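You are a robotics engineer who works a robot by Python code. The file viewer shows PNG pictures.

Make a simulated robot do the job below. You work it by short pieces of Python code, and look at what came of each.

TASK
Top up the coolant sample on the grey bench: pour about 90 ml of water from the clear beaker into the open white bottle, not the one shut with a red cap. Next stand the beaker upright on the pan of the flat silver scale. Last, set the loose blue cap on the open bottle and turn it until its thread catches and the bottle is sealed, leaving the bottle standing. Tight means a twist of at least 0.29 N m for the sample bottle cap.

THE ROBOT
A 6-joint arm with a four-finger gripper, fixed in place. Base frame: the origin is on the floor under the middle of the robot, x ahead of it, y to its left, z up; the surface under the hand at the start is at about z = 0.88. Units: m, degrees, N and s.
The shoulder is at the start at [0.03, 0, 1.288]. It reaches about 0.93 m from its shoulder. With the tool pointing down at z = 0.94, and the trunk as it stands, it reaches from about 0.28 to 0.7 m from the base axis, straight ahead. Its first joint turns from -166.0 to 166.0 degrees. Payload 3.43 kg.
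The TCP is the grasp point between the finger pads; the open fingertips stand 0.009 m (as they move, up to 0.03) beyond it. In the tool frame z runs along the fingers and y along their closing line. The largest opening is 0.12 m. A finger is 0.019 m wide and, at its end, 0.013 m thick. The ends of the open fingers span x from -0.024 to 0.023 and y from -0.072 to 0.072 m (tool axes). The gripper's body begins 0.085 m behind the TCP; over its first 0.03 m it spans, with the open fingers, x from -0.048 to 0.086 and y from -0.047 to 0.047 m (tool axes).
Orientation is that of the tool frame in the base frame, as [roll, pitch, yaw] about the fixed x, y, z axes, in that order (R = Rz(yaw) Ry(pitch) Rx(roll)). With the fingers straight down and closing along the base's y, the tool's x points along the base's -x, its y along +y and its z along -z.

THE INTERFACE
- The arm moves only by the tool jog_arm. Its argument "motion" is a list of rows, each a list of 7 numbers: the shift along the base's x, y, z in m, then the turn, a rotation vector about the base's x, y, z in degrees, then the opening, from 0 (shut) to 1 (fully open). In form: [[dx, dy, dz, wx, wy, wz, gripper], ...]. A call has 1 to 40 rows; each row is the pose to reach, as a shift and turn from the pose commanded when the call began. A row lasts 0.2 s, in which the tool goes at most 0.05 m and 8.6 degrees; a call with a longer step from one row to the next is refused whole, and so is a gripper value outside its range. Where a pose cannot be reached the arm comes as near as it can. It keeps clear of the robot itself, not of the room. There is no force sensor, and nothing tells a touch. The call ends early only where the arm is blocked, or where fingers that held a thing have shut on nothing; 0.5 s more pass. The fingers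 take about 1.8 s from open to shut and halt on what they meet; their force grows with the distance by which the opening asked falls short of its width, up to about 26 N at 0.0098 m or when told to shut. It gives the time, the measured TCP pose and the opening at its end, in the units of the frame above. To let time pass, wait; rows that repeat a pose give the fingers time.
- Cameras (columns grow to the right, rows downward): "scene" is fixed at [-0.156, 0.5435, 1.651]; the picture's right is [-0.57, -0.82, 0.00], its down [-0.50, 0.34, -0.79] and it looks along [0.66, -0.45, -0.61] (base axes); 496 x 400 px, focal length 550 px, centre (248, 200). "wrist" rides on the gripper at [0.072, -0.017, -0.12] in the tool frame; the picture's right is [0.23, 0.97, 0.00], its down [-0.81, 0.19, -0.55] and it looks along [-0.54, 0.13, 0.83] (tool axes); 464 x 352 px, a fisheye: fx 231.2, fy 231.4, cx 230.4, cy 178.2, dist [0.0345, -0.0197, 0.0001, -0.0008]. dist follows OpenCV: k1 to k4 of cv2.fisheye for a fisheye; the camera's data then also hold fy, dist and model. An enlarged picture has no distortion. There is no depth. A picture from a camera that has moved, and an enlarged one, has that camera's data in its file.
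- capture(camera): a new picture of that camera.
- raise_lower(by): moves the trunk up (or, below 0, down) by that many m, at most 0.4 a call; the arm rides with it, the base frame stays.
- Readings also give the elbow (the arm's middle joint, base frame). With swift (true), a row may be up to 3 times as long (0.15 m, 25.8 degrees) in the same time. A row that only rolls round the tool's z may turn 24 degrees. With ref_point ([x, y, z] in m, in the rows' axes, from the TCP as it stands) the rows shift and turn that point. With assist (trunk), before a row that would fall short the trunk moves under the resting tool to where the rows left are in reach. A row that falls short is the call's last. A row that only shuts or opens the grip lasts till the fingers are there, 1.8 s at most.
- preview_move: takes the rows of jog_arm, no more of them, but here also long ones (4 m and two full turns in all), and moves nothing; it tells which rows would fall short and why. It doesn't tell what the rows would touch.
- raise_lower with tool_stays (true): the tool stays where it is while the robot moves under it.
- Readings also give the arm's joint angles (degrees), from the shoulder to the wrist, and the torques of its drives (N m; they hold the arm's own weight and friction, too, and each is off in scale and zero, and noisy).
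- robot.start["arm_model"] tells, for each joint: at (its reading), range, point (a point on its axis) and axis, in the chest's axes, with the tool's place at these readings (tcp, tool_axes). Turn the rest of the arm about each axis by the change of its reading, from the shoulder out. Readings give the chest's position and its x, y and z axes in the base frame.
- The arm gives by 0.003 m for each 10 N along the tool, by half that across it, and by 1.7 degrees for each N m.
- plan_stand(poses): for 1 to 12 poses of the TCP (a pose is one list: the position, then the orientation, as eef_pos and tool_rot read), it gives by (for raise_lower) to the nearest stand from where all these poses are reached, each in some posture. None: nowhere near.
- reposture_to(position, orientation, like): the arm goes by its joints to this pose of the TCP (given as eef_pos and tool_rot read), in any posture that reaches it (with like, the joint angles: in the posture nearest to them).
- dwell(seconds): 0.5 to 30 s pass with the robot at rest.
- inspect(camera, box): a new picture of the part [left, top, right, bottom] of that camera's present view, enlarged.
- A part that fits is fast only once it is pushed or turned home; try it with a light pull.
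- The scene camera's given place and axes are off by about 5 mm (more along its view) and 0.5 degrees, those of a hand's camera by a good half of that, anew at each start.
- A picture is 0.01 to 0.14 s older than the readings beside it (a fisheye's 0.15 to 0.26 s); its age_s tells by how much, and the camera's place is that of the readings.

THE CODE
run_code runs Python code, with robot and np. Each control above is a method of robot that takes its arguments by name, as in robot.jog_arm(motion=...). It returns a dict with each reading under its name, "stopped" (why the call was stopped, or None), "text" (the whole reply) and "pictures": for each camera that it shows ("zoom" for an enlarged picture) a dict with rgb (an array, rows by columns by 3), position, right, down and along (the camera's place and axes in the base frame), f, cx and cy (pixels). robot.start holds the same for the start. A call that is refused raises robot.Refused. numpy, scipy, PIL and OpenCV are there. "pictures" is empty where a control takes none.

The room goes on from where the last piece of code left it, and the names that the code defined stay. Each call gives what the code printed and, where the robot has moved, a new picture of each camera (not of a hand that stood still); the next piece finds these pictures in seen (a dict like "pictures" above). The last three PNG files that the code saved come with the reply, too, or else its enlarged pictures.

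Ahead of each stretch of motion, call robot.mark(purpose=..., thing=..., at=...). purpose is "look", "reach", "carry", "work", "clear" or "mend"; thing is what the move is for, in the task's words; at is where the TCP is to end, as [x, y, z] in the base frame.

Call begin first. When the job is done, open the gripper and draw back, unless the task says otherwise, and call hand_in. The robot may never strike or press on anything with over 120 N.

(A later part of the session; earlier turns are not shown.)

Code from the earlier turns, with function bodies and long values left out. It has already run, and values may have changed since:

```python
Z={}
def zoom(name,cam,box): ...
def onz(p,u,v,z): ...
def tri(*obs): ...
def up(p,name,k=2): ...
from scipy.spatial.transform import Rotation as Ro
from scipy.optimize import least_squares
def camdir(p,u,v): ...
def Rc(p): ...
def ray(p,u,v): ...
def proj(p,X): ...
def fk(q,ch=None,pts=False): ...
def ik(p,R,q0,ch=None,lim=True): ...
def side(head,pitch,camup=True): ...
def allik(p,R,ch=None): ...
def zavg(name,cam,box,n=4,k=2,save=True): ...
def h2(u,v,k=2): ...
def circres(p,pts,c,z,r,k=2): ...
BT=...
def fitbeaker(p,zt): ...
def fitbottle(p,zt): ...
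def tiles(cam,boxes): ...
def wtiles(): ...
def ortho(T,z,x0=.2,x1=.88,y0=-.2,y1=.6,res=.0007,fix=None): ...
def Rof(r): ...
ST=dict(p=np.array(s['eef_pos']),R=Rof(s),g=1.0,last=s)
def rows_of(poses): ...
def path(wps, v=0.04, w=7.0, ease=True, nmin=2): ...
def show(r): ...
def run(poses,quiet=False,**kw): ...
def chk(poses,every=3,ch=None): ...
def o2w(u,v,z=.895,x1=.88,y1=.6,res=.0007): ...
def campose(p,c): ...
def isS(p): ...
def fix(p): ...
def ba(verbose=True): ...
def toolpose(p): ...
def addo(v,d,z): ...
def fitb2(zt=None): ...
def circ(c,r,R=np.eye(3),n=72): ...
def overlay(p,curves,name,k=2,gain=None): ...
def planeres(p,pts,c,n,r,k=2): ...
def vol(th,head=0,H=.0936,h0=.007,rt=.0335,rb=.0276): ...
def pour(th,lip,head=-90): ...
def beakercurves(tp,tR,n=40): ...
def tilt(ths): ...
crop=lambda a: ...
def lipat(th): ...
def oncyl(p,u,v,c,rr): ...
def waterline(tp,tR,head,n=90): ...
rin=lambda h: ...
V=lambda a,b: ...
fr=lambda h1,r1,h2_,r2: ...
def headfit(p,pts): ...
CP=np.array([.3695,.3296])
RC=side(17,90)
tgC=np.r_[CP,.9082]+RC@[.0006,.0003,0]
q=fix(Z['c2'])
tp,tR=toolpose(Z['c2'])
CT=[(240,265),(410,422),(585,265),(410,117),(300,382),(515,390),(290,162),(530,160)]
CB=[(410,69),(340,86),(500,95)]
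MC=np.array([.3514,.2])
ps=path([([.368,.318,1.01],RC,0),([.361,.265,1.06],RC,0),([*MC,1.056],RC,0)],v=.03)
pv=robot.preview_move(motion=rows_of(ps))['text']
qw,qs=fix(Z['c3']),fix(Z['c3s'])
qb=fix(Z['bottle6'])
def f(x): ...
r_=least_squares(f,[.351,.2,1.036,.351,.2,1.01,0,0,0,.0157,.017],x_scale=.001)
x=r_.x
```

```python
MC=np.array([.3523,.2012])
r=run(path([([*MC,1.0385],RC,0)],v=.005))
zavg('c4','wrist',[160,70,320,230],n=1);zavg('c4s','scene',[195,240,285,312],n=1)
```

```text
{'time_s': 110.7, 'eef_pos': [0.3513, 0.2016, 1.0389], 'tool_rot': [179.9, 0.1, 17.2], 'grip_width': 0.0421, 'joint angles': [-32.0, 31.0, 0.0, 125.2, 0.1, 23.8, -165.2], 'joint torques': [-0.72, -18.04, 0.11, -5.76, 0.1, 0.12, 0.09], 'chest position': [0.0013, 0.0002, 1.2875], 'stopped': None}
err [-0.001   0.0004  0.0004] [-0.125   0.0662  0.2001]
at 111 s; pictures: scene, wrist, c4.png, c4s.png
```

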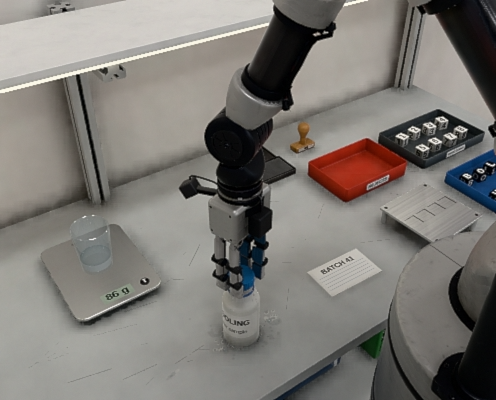

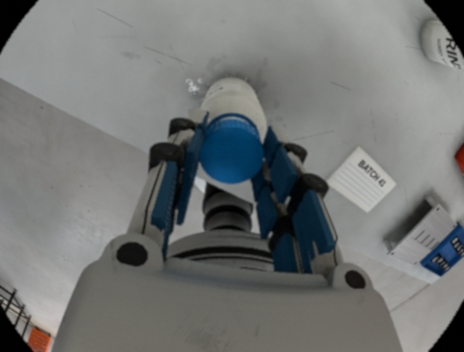

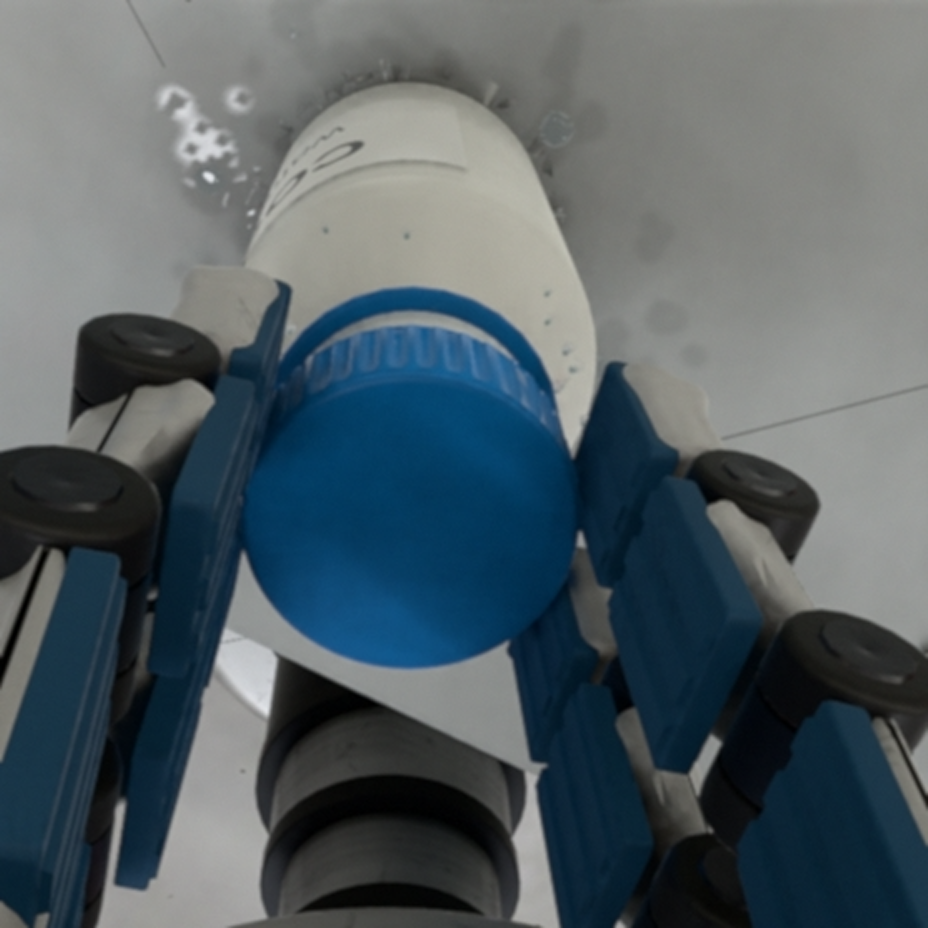

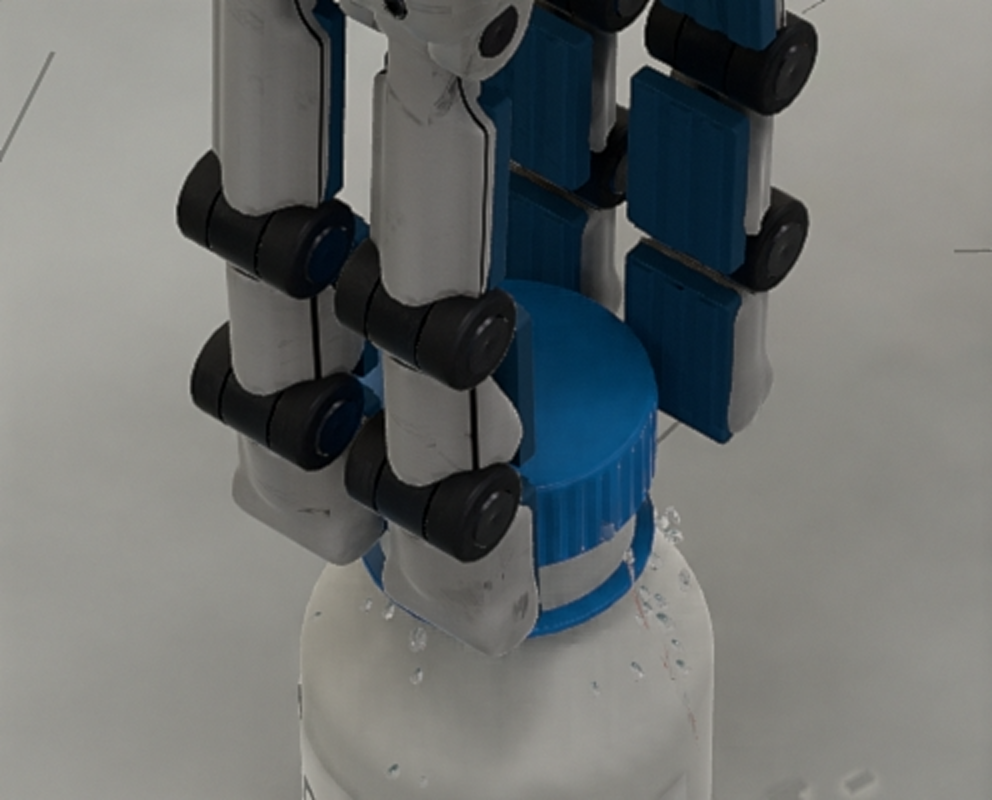

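```python
r=run(path([([*MC,1.0285],RC,0)],v=.004))
zavg('c5','wrist',[160,70,320,230],n=1);zavg('c5s','scene',[185,255,305,352],n=1)
```

```text
{'time_s': 113.3, 'eef_pos': [0.3505, 0.2014, 1.033], 'tool_rot': [179.8, 0.1, 17.3], 'grip_width': 0.0421, 'joint angles': [-32.2, 32.2, 0.0, 125.0, -0.1, 23.0, -164.9], 'joint torques': [-0.95, -13.93, 0.12, -4.92, 0.13, -0.48, 0.12], 'chest position': [-0.0002, -0.0, 1.287], 'stopped': None}
err [-0.0018  0.0002  0.0045] [-0.2206  0.0366  0.3002]
at 114 s; pictures: scene, wrist, c5.png, c5s.png
```

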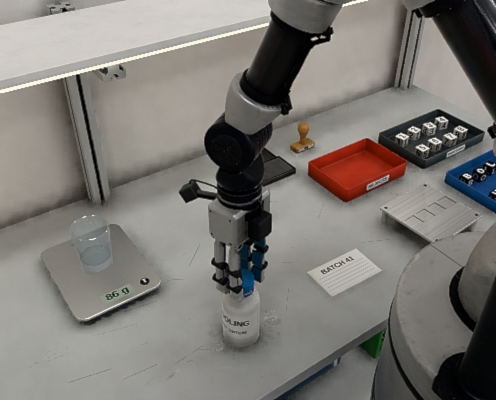

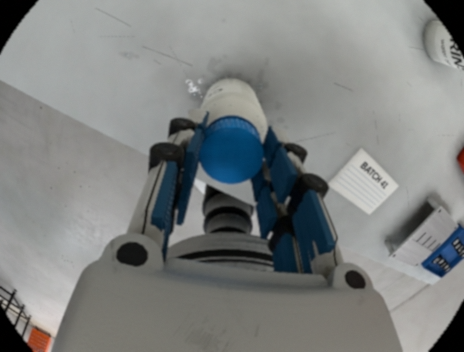

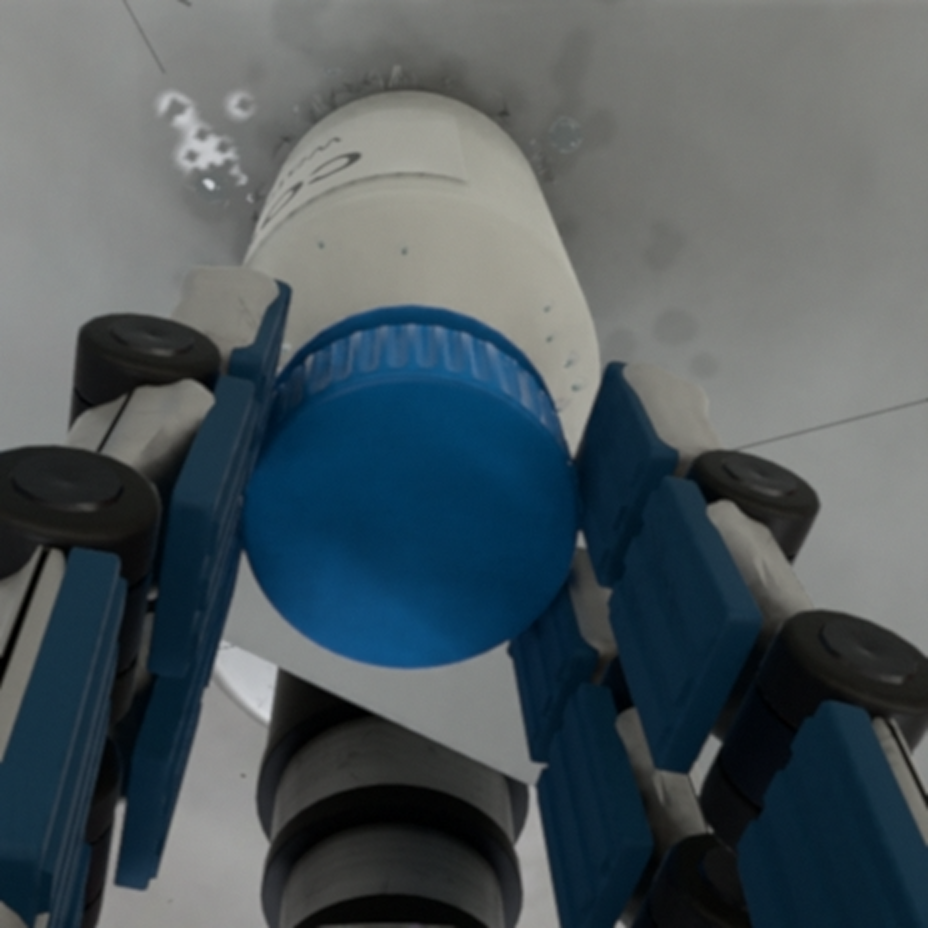

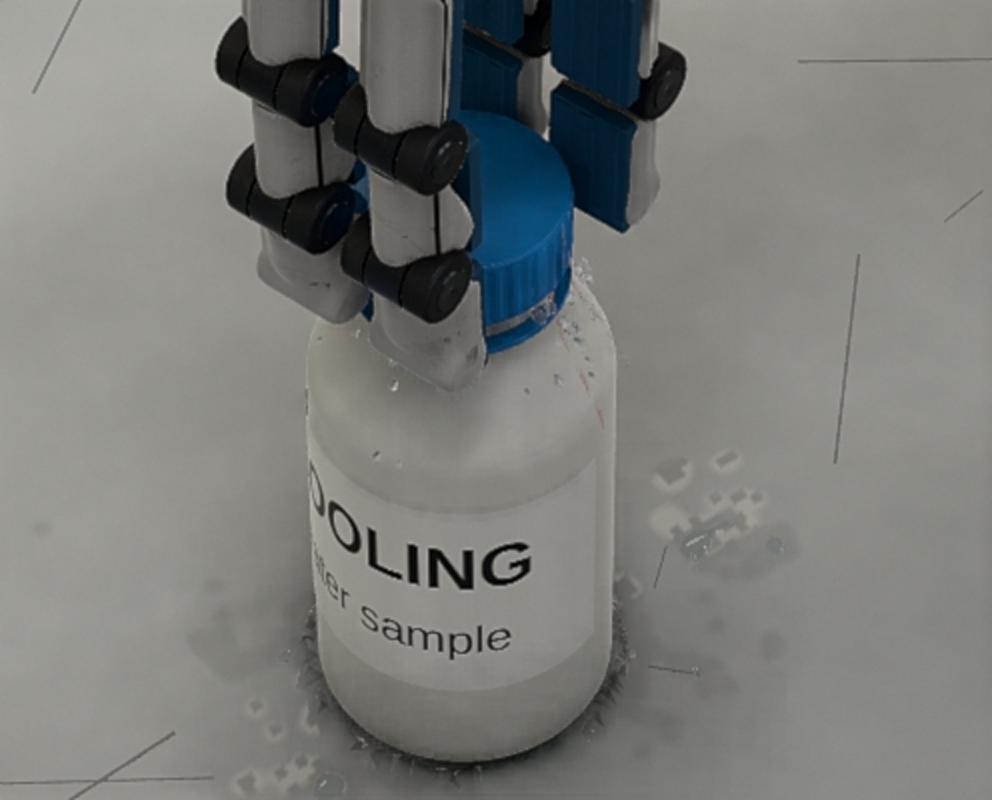

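```python
MC=np.array([.353,.2012]);TURN=[0.]
def turn(to,z,step=12,xy=None):
    a0=TURN[0];p0=ST['p'].copy();p1=np.r_[MC if xy is None else xy,z];n=max(2,int(np.ceil(abs(to-a0)/step))+1)
    w=np.ones(n);w[0]=w[-1]=.5;u=np.cumsum(w)/w.sum();rows=[]
    for k in u: rows.append([*map(float,(p1-p0)*k),0.,0.,float(-(to-a0)*k),0.])
    r=robot.jog_arm(motion=rows);ST['last']=r
    if r['stopped']: print(r['text']);ST.update(p=np.array(r['eef_pos']),R=Rof(r))
    else: TURN[0]=to;ST.update(p=p1,R=side(17-to,90),g=0.)
    show(r);print('turn',to,'err',np.array(r['eef_pos'])-ST['p'],Ro.from_matrix(Rof(r)@ST['R'].T).as_rotvec(degrees=True))
    return r
print(robot.preview_move(motion=[[0,0,-.002,0,0,-a,0] for a in range(15,331,15)])['text'])
robot.mark(purpose='work',thing='turn the blue cap tight on the open bottle',at=[.3514,.2014,1.029])
r=turn(180,1.027)
zavg('c6','wrist',[160,70,320,230],n=1);zavg('c6s','scene',[185,255,305,352],n=1)
```

```text
every row is in reach
{'time_s': 117.4, 'eef_pos': [0.3525, 0.2023, 1.0319], 'tool_rot': [-179.9, 0.0, -162.8], 'grip_width': 0.0421, 'joint angles': [-32.2, 32.5, 0.0, 124.7, -0.4, 22.7, 15.4], 'joint torques': [-0.91, -14.12, 0.11, -4.33, 0.23, -0.13, 0.22], 'chest position': [-0.0, 0.0001, 1.2868], 'stopped': None}
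turn 180 err [-0.0005  0.0011  0.0049] [-0.0956 -0.0294  0.2   ]
at 117 s; pictures: scene, wrist, c6.png, c6s.png
```

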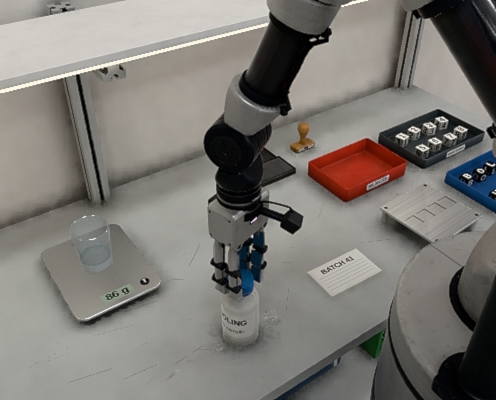

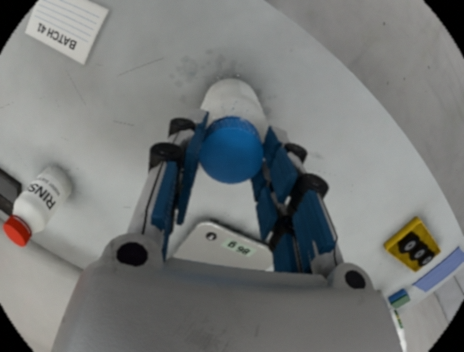

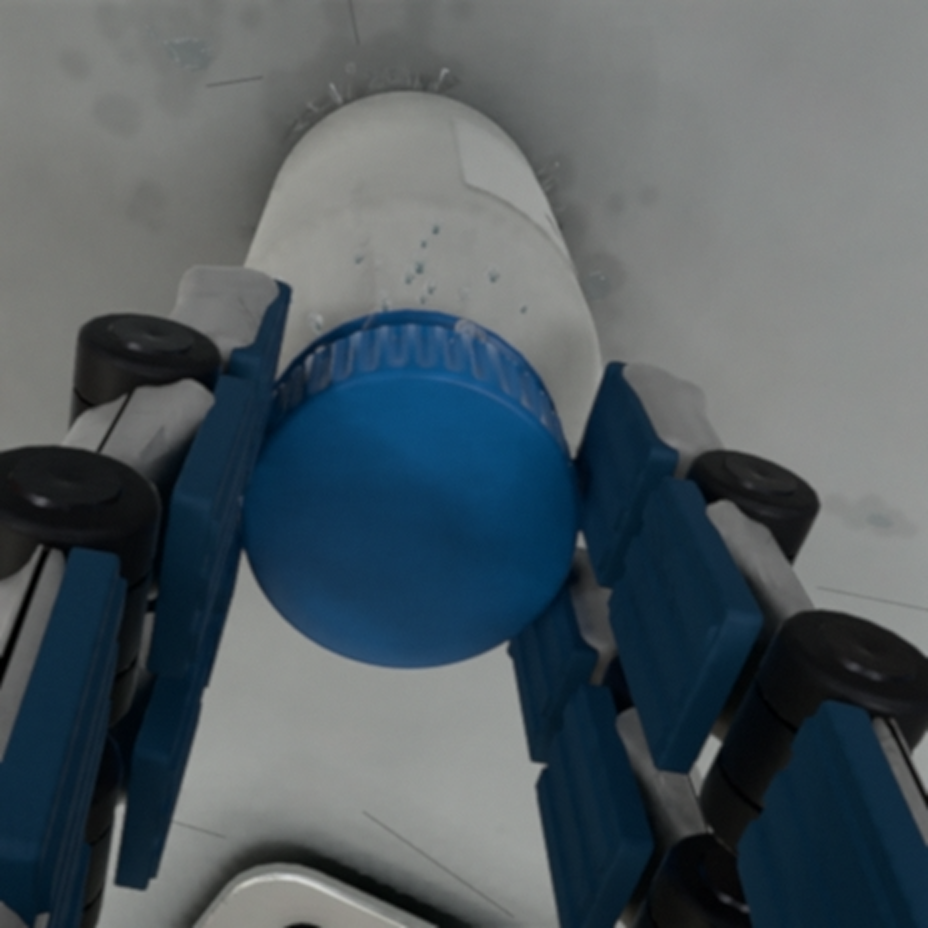

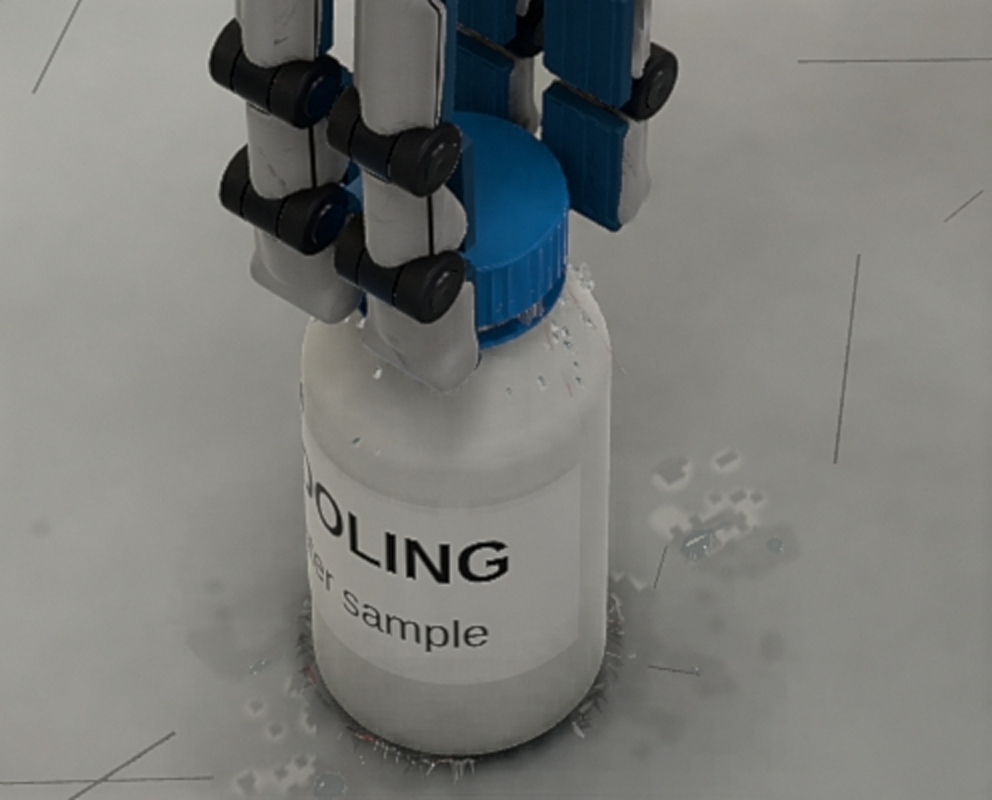

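```python
r=turn(270,1.0235,step=10)
zavg('c7','wrist',[160,70,320,230],n=1);zavg('c7s','scene',[185,255,305,352],n=1)
```

```text
{'time_s': 119.9, 'eef_pos': [0.3545, 0.2028, 1.0299], 'tool_rot': [179.9, 0.0, 107.3], 'grip_width': 0.0421, 'joint angles': [-32.0, 32.8, 0.0, 124.5, -0.1, 22.6, 104.7], 'joint torques': [0.01, -11.71, 0.19, -2.55, 0.3, -0.08, 0.33], 'chest position': [-0.0004, 0.0001, 1.2869], 'stopped': None}
turn 270 err [0.0015 0.0016 0.0064] [ 0.0295 -0.0956  0.3   ]
at 120 s; pictures: scene, wrist, c7.png, c7s.png
```

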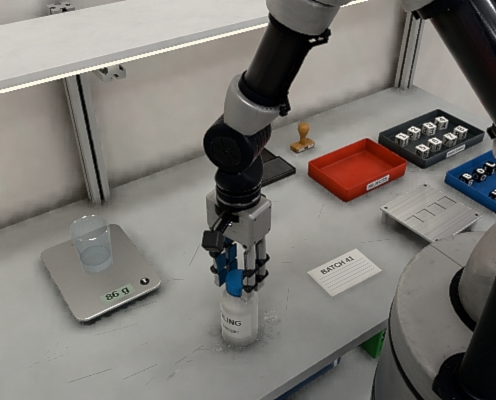

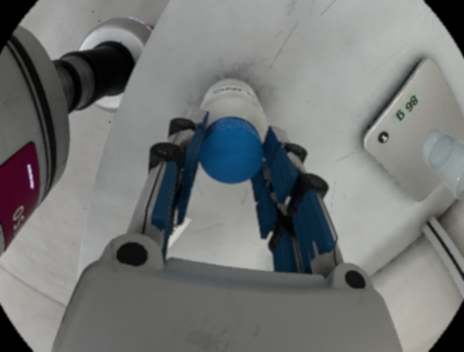

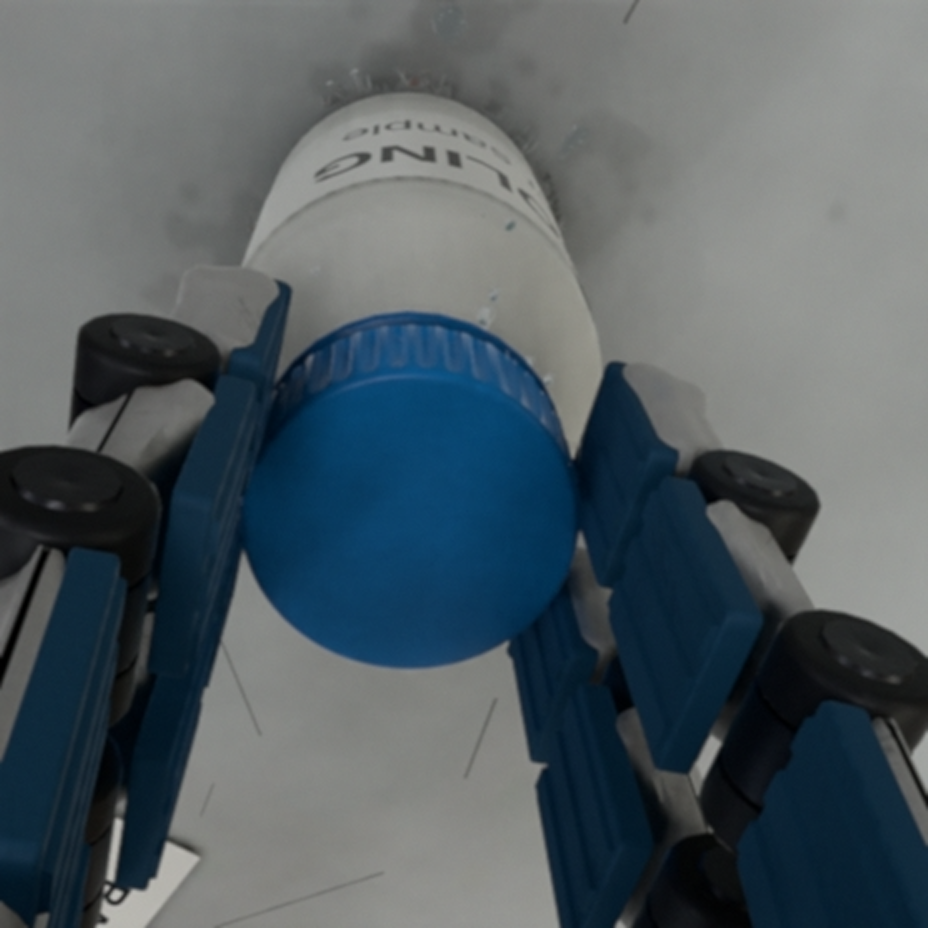

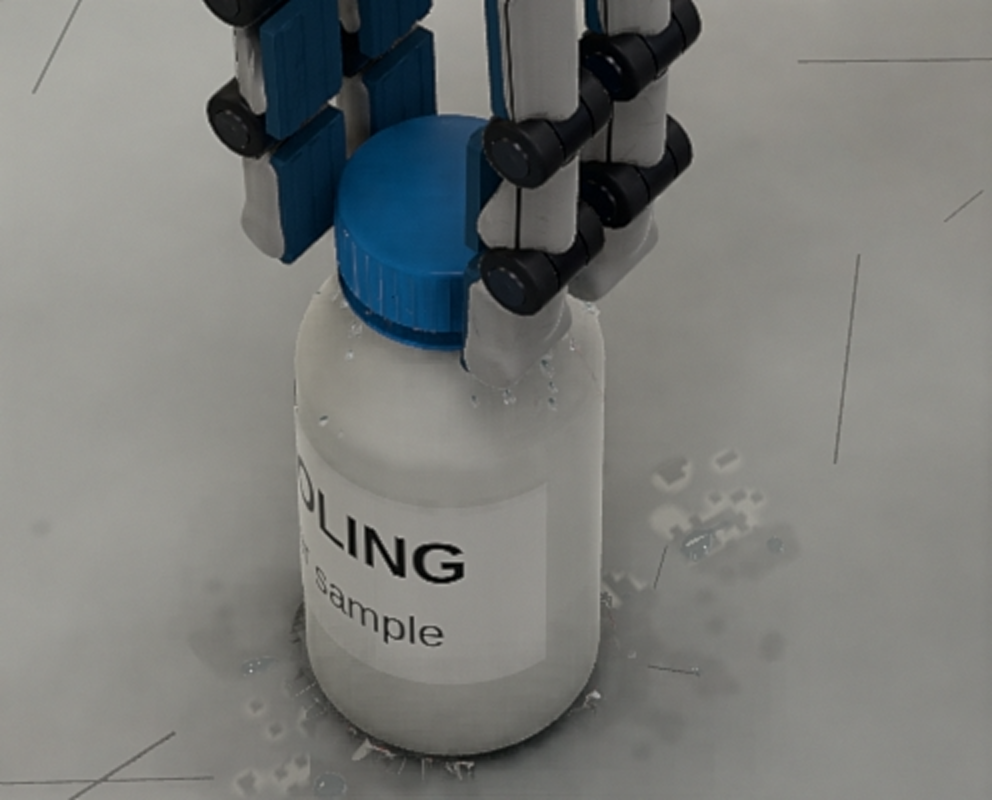

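```python
from scipy.ndimage import map_coordinates,gaussian_filter
from scipy.optimize import minimize
def hp(p):
    g=p['rgb'].astype(float).mean(2);return gaussian_filter(g,1)/gaussian_filter(g,8)-1
REF=fix(Z['bottle6']);REFI=hp(REF);BC=np.array([.3517,.1987])
AA,HH=np.meshgrid(np.radians(np.arange(95,215,.75)),np.arange(.900,.965,.0005))
def cylp(c,a): return np.stack([c[0]+.0312*np.cos(AA-a).ravel(),c[1]+.0312*np.sin(AA-a).ravel(),HH.ravel()],1)
uv=proj(REF,cylp(BC,0));REFV=map_coordinates(REFI,[uv[:,1],uv[:,0]],order=1)
def label(p,c0=None):
    q=fix(p);I=hp(p)
    def cost(x):
        a=np.radians(x[2]);m=np.cos(AA.ravel()-a-np.radians(146))>.35
        if m.sum()<500:return 0
        uv=proj(q,cylp(BC+x[:2]/1000,a)[m]);v=map_coordinates(I,[uv[:,1],uv[:,0]],order=1);return -np.corrcoef(v,REFV[m])[0,1]
    c=min(([dx,dy,a] for dx in(-1,1,3,5) for dy in(-1,1,3) for a in range(-4,100,2)),key=lambda x:cost(np.array(x,float)))
    r=minimize(cost,np.array(c,float)+.01,method='Powell');return r.x.round(2),round(-r.fun,2)
def capshift(p):
    a=Z['c4']['rgb'].astype(np.float32);b=p['rgb'].astype(np.float32)
    f=lambda im:((im[...,2]-im[...,0])/(im.sum(2)+1))
    def edge(im):
        pr=f(im)[315:350,195:215].mean(1);t=(pr[:8].mean()+pr[-6:].mean())/2;i=np.argmax(pr<t);return i-(t-pr[i])/(pr[i-1]-pr[i])
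    return round(float(edge(b)-edge(a)),2)
for n in('c5','c6','c7'): print(n,label(Z[n+'s']),capshift(Z[n]))
def look(n,save=True):
    zavg(n,'wrist',[160,70,320,230],n=1,save=save);zavg(n+'s','scene',[185,255,305,352],n=1,save=save);print('   label',label(Z[n+'s']),'cap px',capshift(Z[n]))
r=run(path([([*MC,1.0165],ST['R'],0)],v=.004));look('c8',False)
r=turn(285,1.0163,step=4);look('c9')
```

```text
c5 (array([-0.82,  0.98, -0.24]), np.float64(0.99)) 0.01
c6 (array([1.04, 1.  , 6.47]), np.float64(0.98)) -0.35
c7 (array([ 1.97,  2.21, 20.26]), np.float64(0.94)) -0.22
{'time_s': 120.9, 'eef_pos': [0.3545, 0.2026, 1.0298], 'tool_rot': [179.8, -0.1, 107.2], 'grip_width': 0.0421, 'joint angles': [-32.0, 32.9, 0.0, 124.4, 0.1, 22.6, 104.7], 'joint torques': [0.42, -4.57, 0.08, 0.35, 0.1, -0.31, 0.21], 'chest position': [-0.0031, 0.0003, 1.288], 'stopped': None}
err [0.0015 0.0014 0.0133] [ 0.1544 -0.1618  0.1998]
   label (array([ 2.06,  2.18, 20.59]), np.float64(0.94)) cap px -0.22
{'time_s': 122.1, 'eef_pos': [0.3543, 0.2029, 1.0297], 'tool_rot': [179.7, -0.3, 92.6], 'grip_width': 0.0421, 'joint angles': [-32.0, 32.8, 0.0, 124.6, 0.0, 22.3, 119.5], 'joint torques': [0.33, -5.68, 0.02, -0.36, 0.36, 0.01, 0.43], 'chest position': [-0.0029, 0.0003, 1.2879], 'stopped': None}
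turn 285 err [0.0013 0.0017 0.0134] [ 0.3118 -0.2877  0.5992]
   label (array([ 1.81,  2.39, 30.51]), np.float64(0.92)) cap px 0.13
at 122 s; pictures: scene, wrist, c9.png, c9s.png
```

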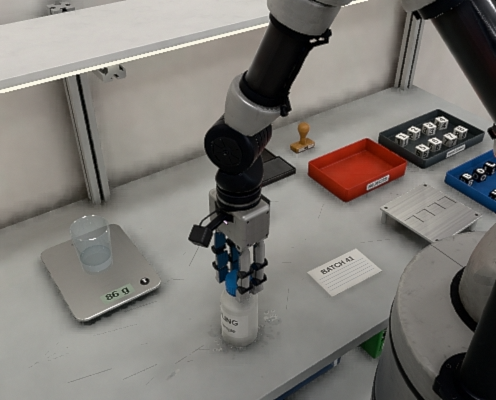

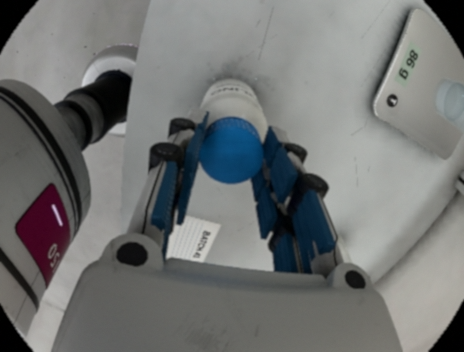

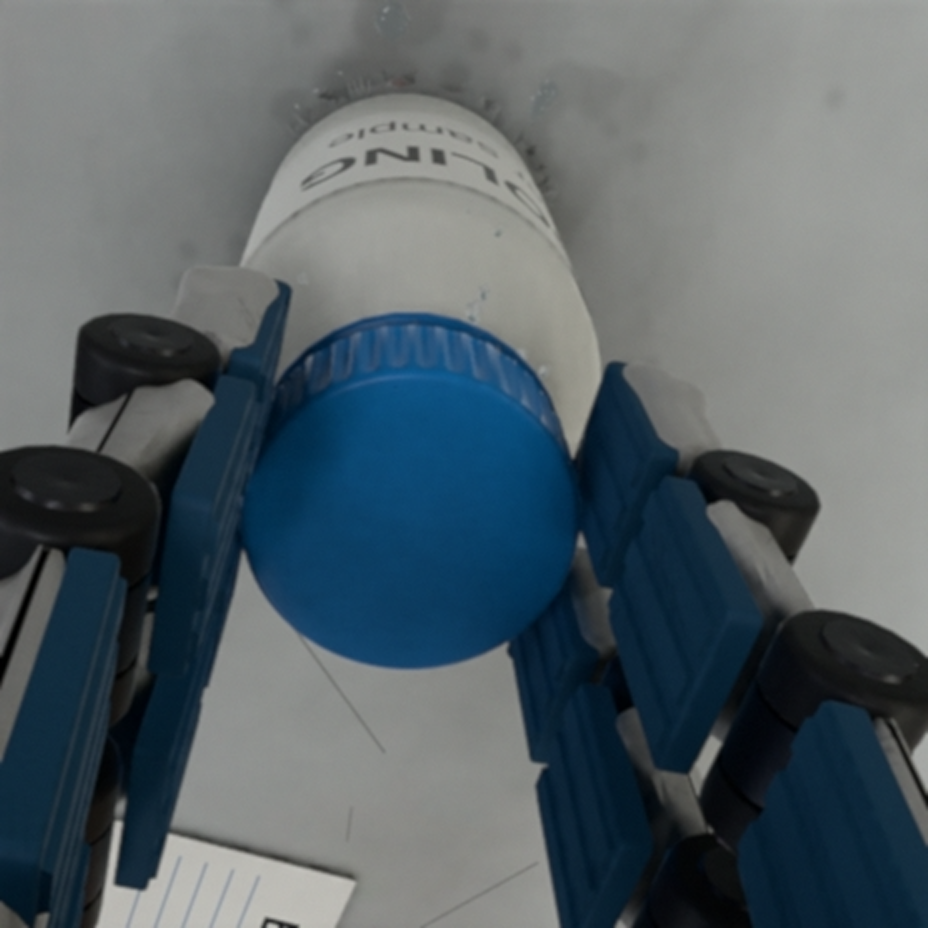

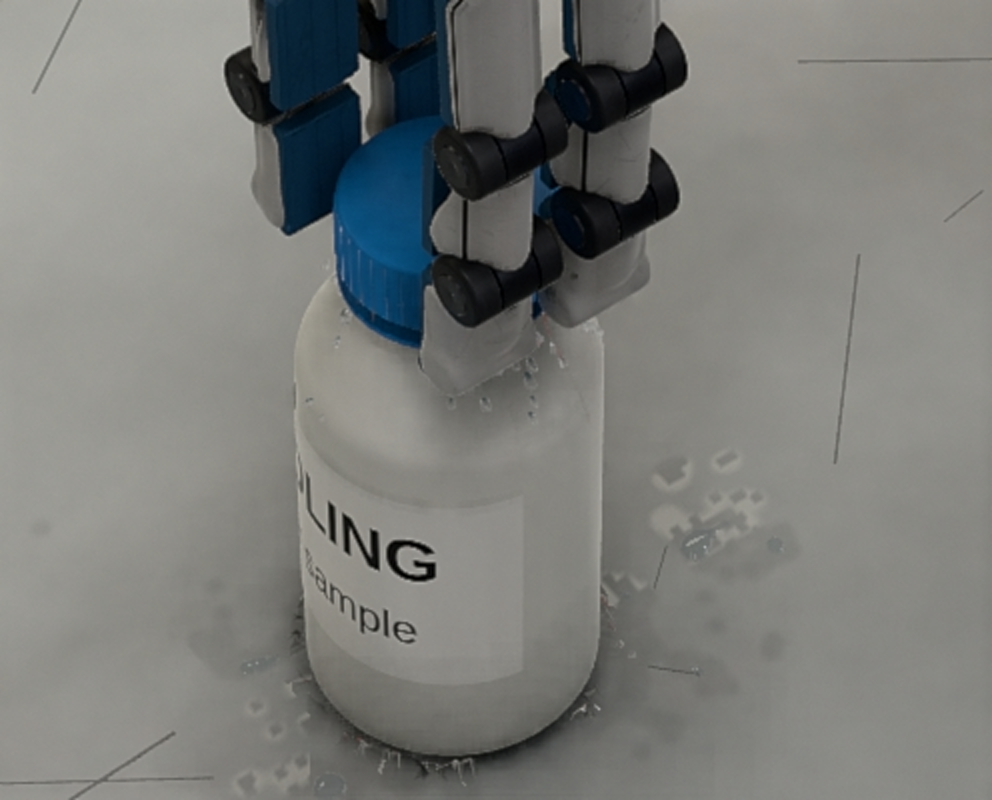

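```python
MC=np.array([.3537,.2018])
r=run(path([([*MC,1.009],ST['R'],0)],v=.004));look('c10',False)
r=turn(291,1.009,step=3);look('c11',False)
r=turn(297,1.009,step=3);look('c12')
```

```text
{'time_s': 123.4, 'eef_pos': [0.354, 0.2026, 1.0236], 'tool_rot': [179.8, 0.1, 92.3], 'grip_width': 0.0416, 'joint angles': [-32.3, 33.9, 0.0, 124.3, -0.6, 21.7, 120.7], 'joint torques': [-1.3, -4.74, 0.13, -0.95, 0.39, -0.66, 0.29], 'chest position': [-0.0032, -0.0001, 1.2878], 'stopped': None}
err [0.0003 0.0008 0.0146] [-0.0924 -0.2036  0.3002]
   label (array([ 2.04,  2.56, 31.26]), np.float64(0.92)) cap px 12.1
{'time_s': 124.4, 'eef_pos': [0.3544, 0.2026, 1.0235], 'tool_rot': [179.5, -0.3, 86.6], 'grip_width': 0.0416, 'joint angles': [-32.1, 33.8, 0.0, 124.5, 0.0, 21.2, 125.4], 'joint torques': [0.05, -4.11, 0.18, -0.3, 0.13, -0.04, 0.41], 'chest position': [-0.0032, 0.0005, 1.2879], 'stopped': None}
turn 291 err [0.0007 0.0008 0.0145] [ 0.2671 -0.5183  0.5987]
   label (array([ 2.66,  2.98, 36.51]), np.float64(0.91)) cap px 13.57
{'time_s': 125.3, 'eef_pos': [0.3553, 0.2027, 1.0236], 'tool_rot': [179.6, -0.2, 80.5], 'grip_width': 0.0416, 'joint angles': [-32.2, 33.9, 0.0, 124.2, -0.4, 21.5, 132.0], 'joint torques': [-0.25, -4.45, 0.18, 0.38, 0.5, -0.14, 0.43], 'chest position': [-0.0029, 0.0001, 1.2879], 'stopped': None}
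turn 297 err [0.0016 0.0009 0.0146] [ 0.1294 -0.4281  0.4993]
   label (array([ 3.42,  2.91, 42.04]), np.float64(0.88)) cap px 13.54
at 125 s; pictures: scene, wrist, c12.png, c12s.png
```

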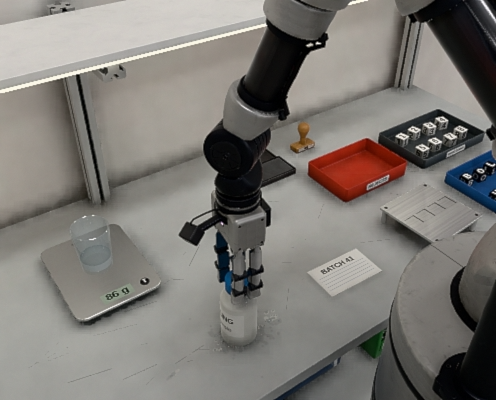

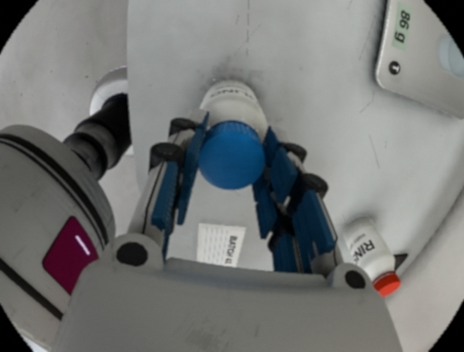

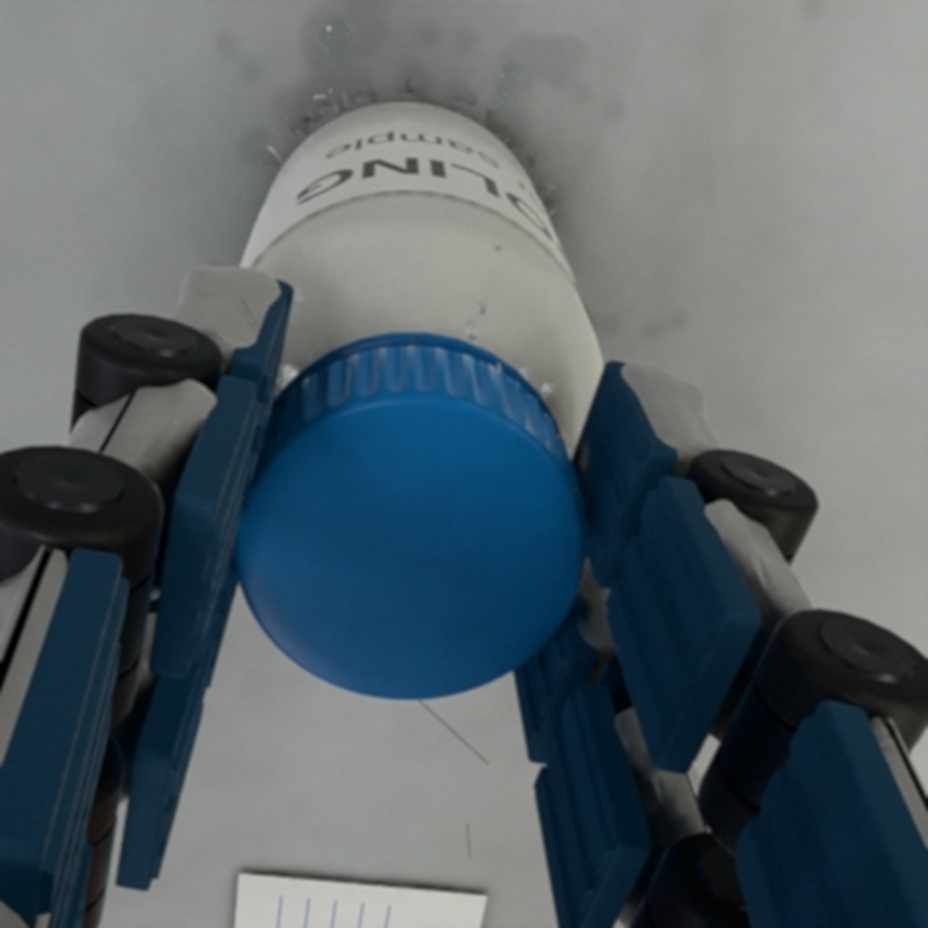

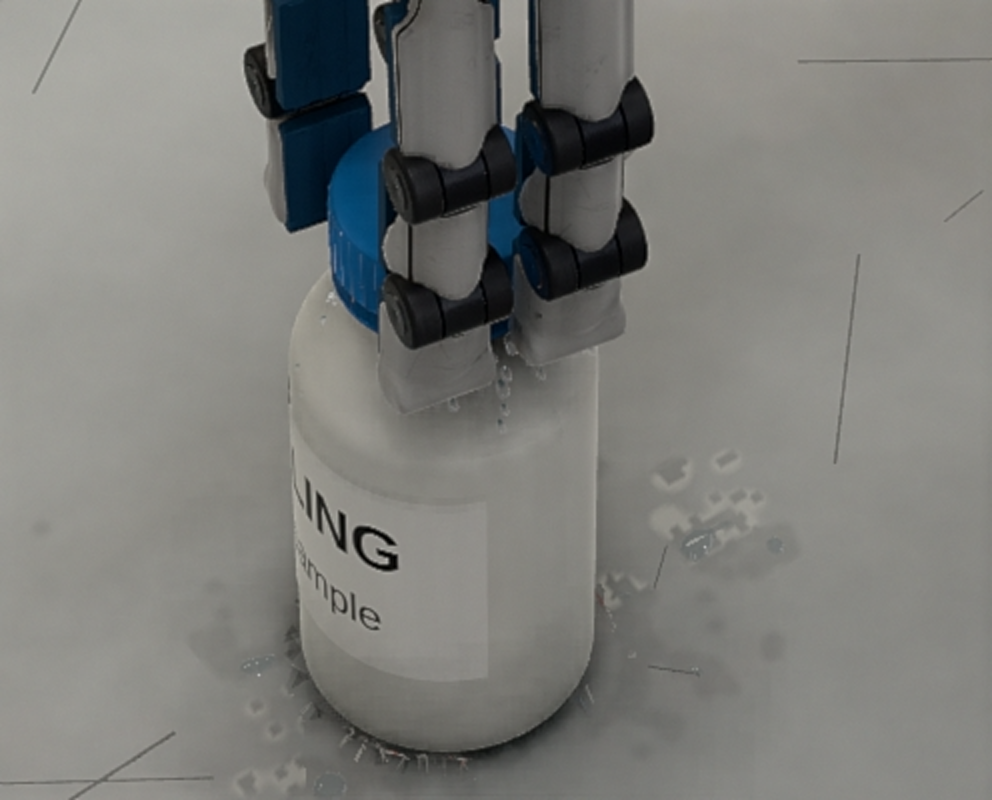

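```python
robot.mark(purpose='reach',thing='top of the blue cap, to press the bottle down while turning',at=[.3555,.2026,1.0425])
Rn=ST['R'].copy();P=np.array([.3552,.2025])
ps=path([([*P,1.0228],Rn,0)],v=.006)+[(np.r_[P,1.0228],Rn,.45)]
r=run(ps)
R2=side(17-270,90)
ps=path([([*P,1.036],side(17-290,90),.45),([*P,1.048],R2,.45)],v=.008,w=7)+[(np.r_[P,1.048],R2,.235)]
r=run(ps);TURN[0]=270
zavg('c13','wrist',[160,70,320,230],n=1);zavg('c13s','scene',[185,255,305,352],n=1);print(label(Z['c13s']))
```

```text
{'time_s': 126.8, 'eef_pos': [0.3556, 0.2023, 1.0233], 'tool_rot': [179.8, -0.1, 80.1], 'grip_width': 0.0537, 'joint angles': [-32.0, 33.7, 0.0, 124.7, -0.2, 21.3, 132.2], 'joint torques': [-0.95, -19.37, 0.07, -5.4, 0.01, 0.11, 0.16], 'chest position': [-0.0001, 0.0003, 1.2877], 'stopped': None}
err [ 0.0004 -0.0002  0.0005] [ 0.0639 -0.2143  0.0998]
{'time_s': 129.3, 'eef_pos': [0.3551, 0.2029, 1.0487], 'tool_rot': [179.8, 0.0, 106.8], 'grip_width': 0.0274, 'joint angles': [-32.0, 30.0, 0.0, 124.6, -0.2, 25.2, 105.3], 'joint torques': [-0.67, -17.82, 0.09, -5.7, 0.08, 0.06, 0.14], 'chest position': [-0.0001, 0.0003, 1.2878], 'stopped': None}
err [-0.0001  0.0004  0.0007] [ 0.0581 -0.1914 -0.2   ]
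(array([ 3.53,  2.59, 43.26]), np.float64(0.87))
at 129 s; pictures: scene, wrist, c13.png, c13s.png
```

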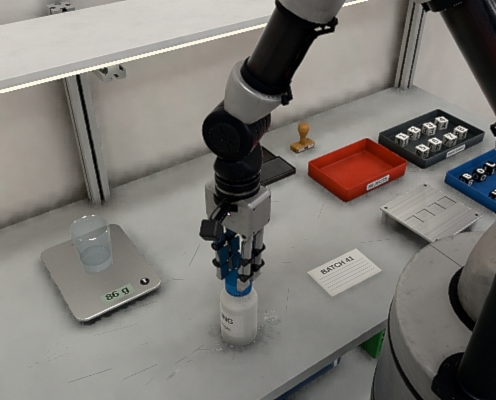

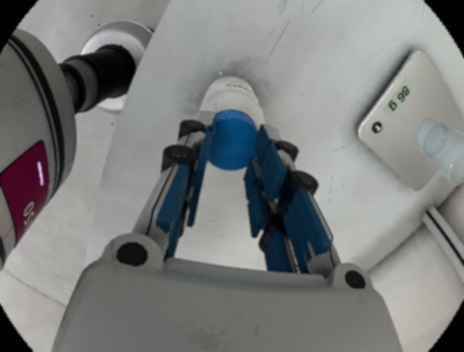

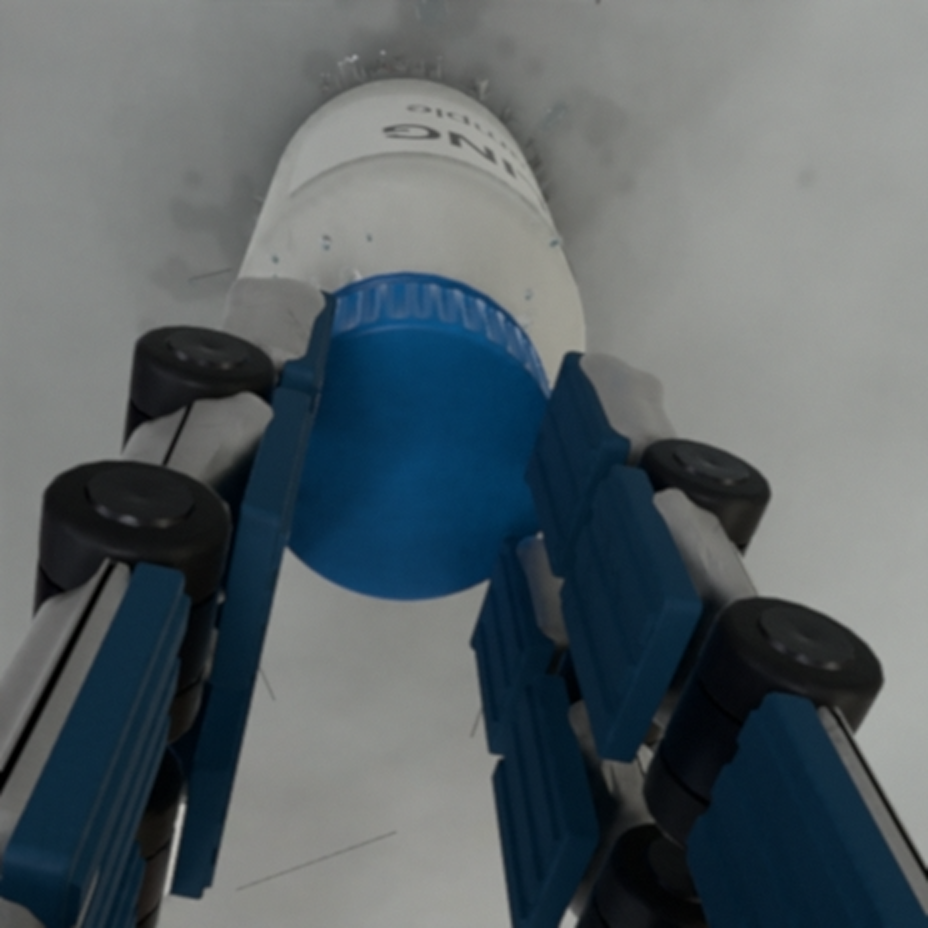

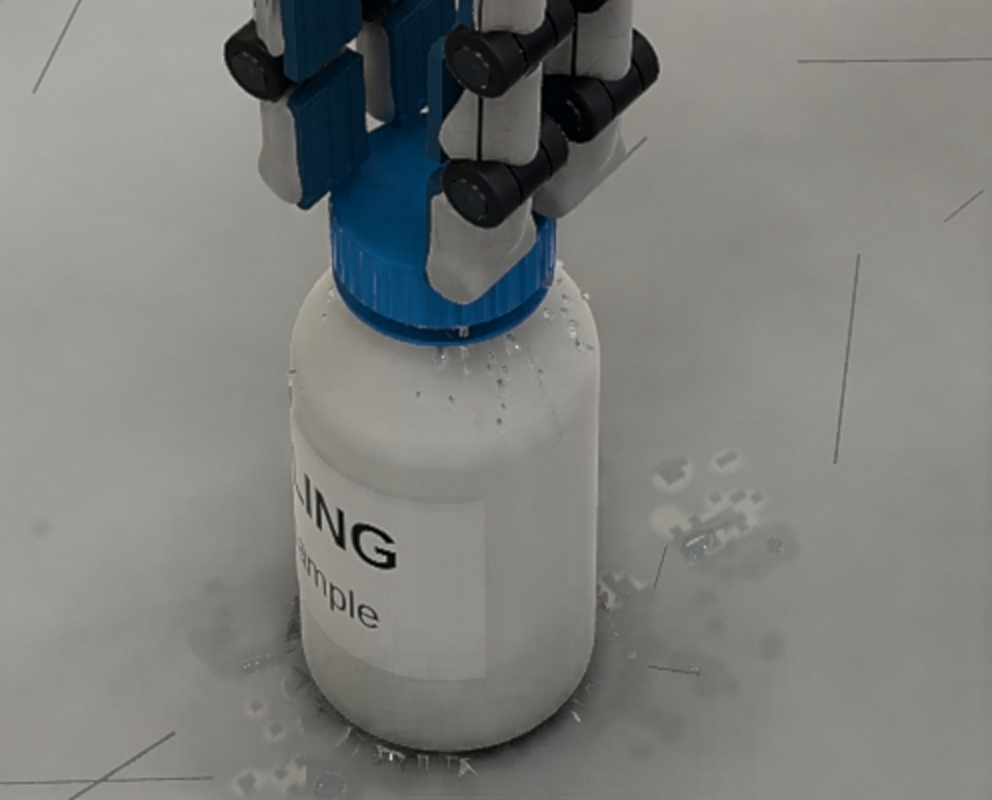

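```python
q=fix(Z['c13']);tp,tR=toolpose(Z['c13'])
r_=least_squares(lambda x:circres(q,[(408,601),(300,559),(350,589),(480,584),(410,318),(340,335),(500,348),(545,400)],x[:2],x[2],.0217),[.355,.2,1.0125],x_scale=.001);off=tR.T@(r_.x-tp);print(r_.x,off,r_.fun*1000)
GP=.235
def turn(to,z,step=12,xy=None,g=None):
    a0=TURN[0];n=max(2,int(np.ceil(abs(to-a0)/step))+1);p0=ST['p'].copy();p1=np.r_[p0[:2] if xy is None else xy,z]
    w=np.ones(n);w[0]=w[-1]=.5;u=np.cumsum(w)/w.sum()
    r=run([(p0+(p1-p0)*k,side(17-a0-(to-a0)*k,90),GP) for k in u])
    if not r['stopped']:TURN[0]=to
    return r
if np.hypot(off[0]+.0005,off[1]-.0018)<.002:
    robot.mark(purpose='work',thing='press on the blue cap and turn it tight',at=[.3553,.2027,1.0425])
    r=run(path([([.3555,.2025,1.042],R2,GP),([.3543,.2018,1.021],R2,GP)],v=.003));look('c14')
```

```text
[0.3565 0.2031 1.0136] [-0.0007  0.0014  0.0354] [ 0.1768 -0.105  -0.1395  0.1079  0.254  -0.0466 -0.0433 -0.213 ]
time_s: 132.4
eef_pos: [0.3577, 0.2047, 1.0465]
tool_rot: [179.4, -0.2, 107.0]
grip_width: 0.0274
joint angles: [-32.1, 30.4, 0.0, 124.2, -0.1, 24.8, 105.3]
joint torques: [-0.68, -15.5, 0.18, -4.5, 0.09, 0.19, 0.09]
elbow: [0.2094, 0.1111, 1.5722]
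joints allow a turn about the tool's z of: [60.0, -270.0]
trunk travel left (down, up): [-0.199, 0.241]
chest position: [-0.0005, 0.0001, 1.2872]
chest axes: [[1.0, 0.0, 0.0003], [0.0, 1.0, 0.0002], [-0.0003, -0.0002, 1.0]]
stopped in row 12: the arm was blocked; the commanded pose is now the measured one
   label (array([ 3.32,  2.38, 43.26]), np.float64(0.87)) cap px -18.45
at 133 s; pictures: scene, wrist, c14.png, c14s.png
```

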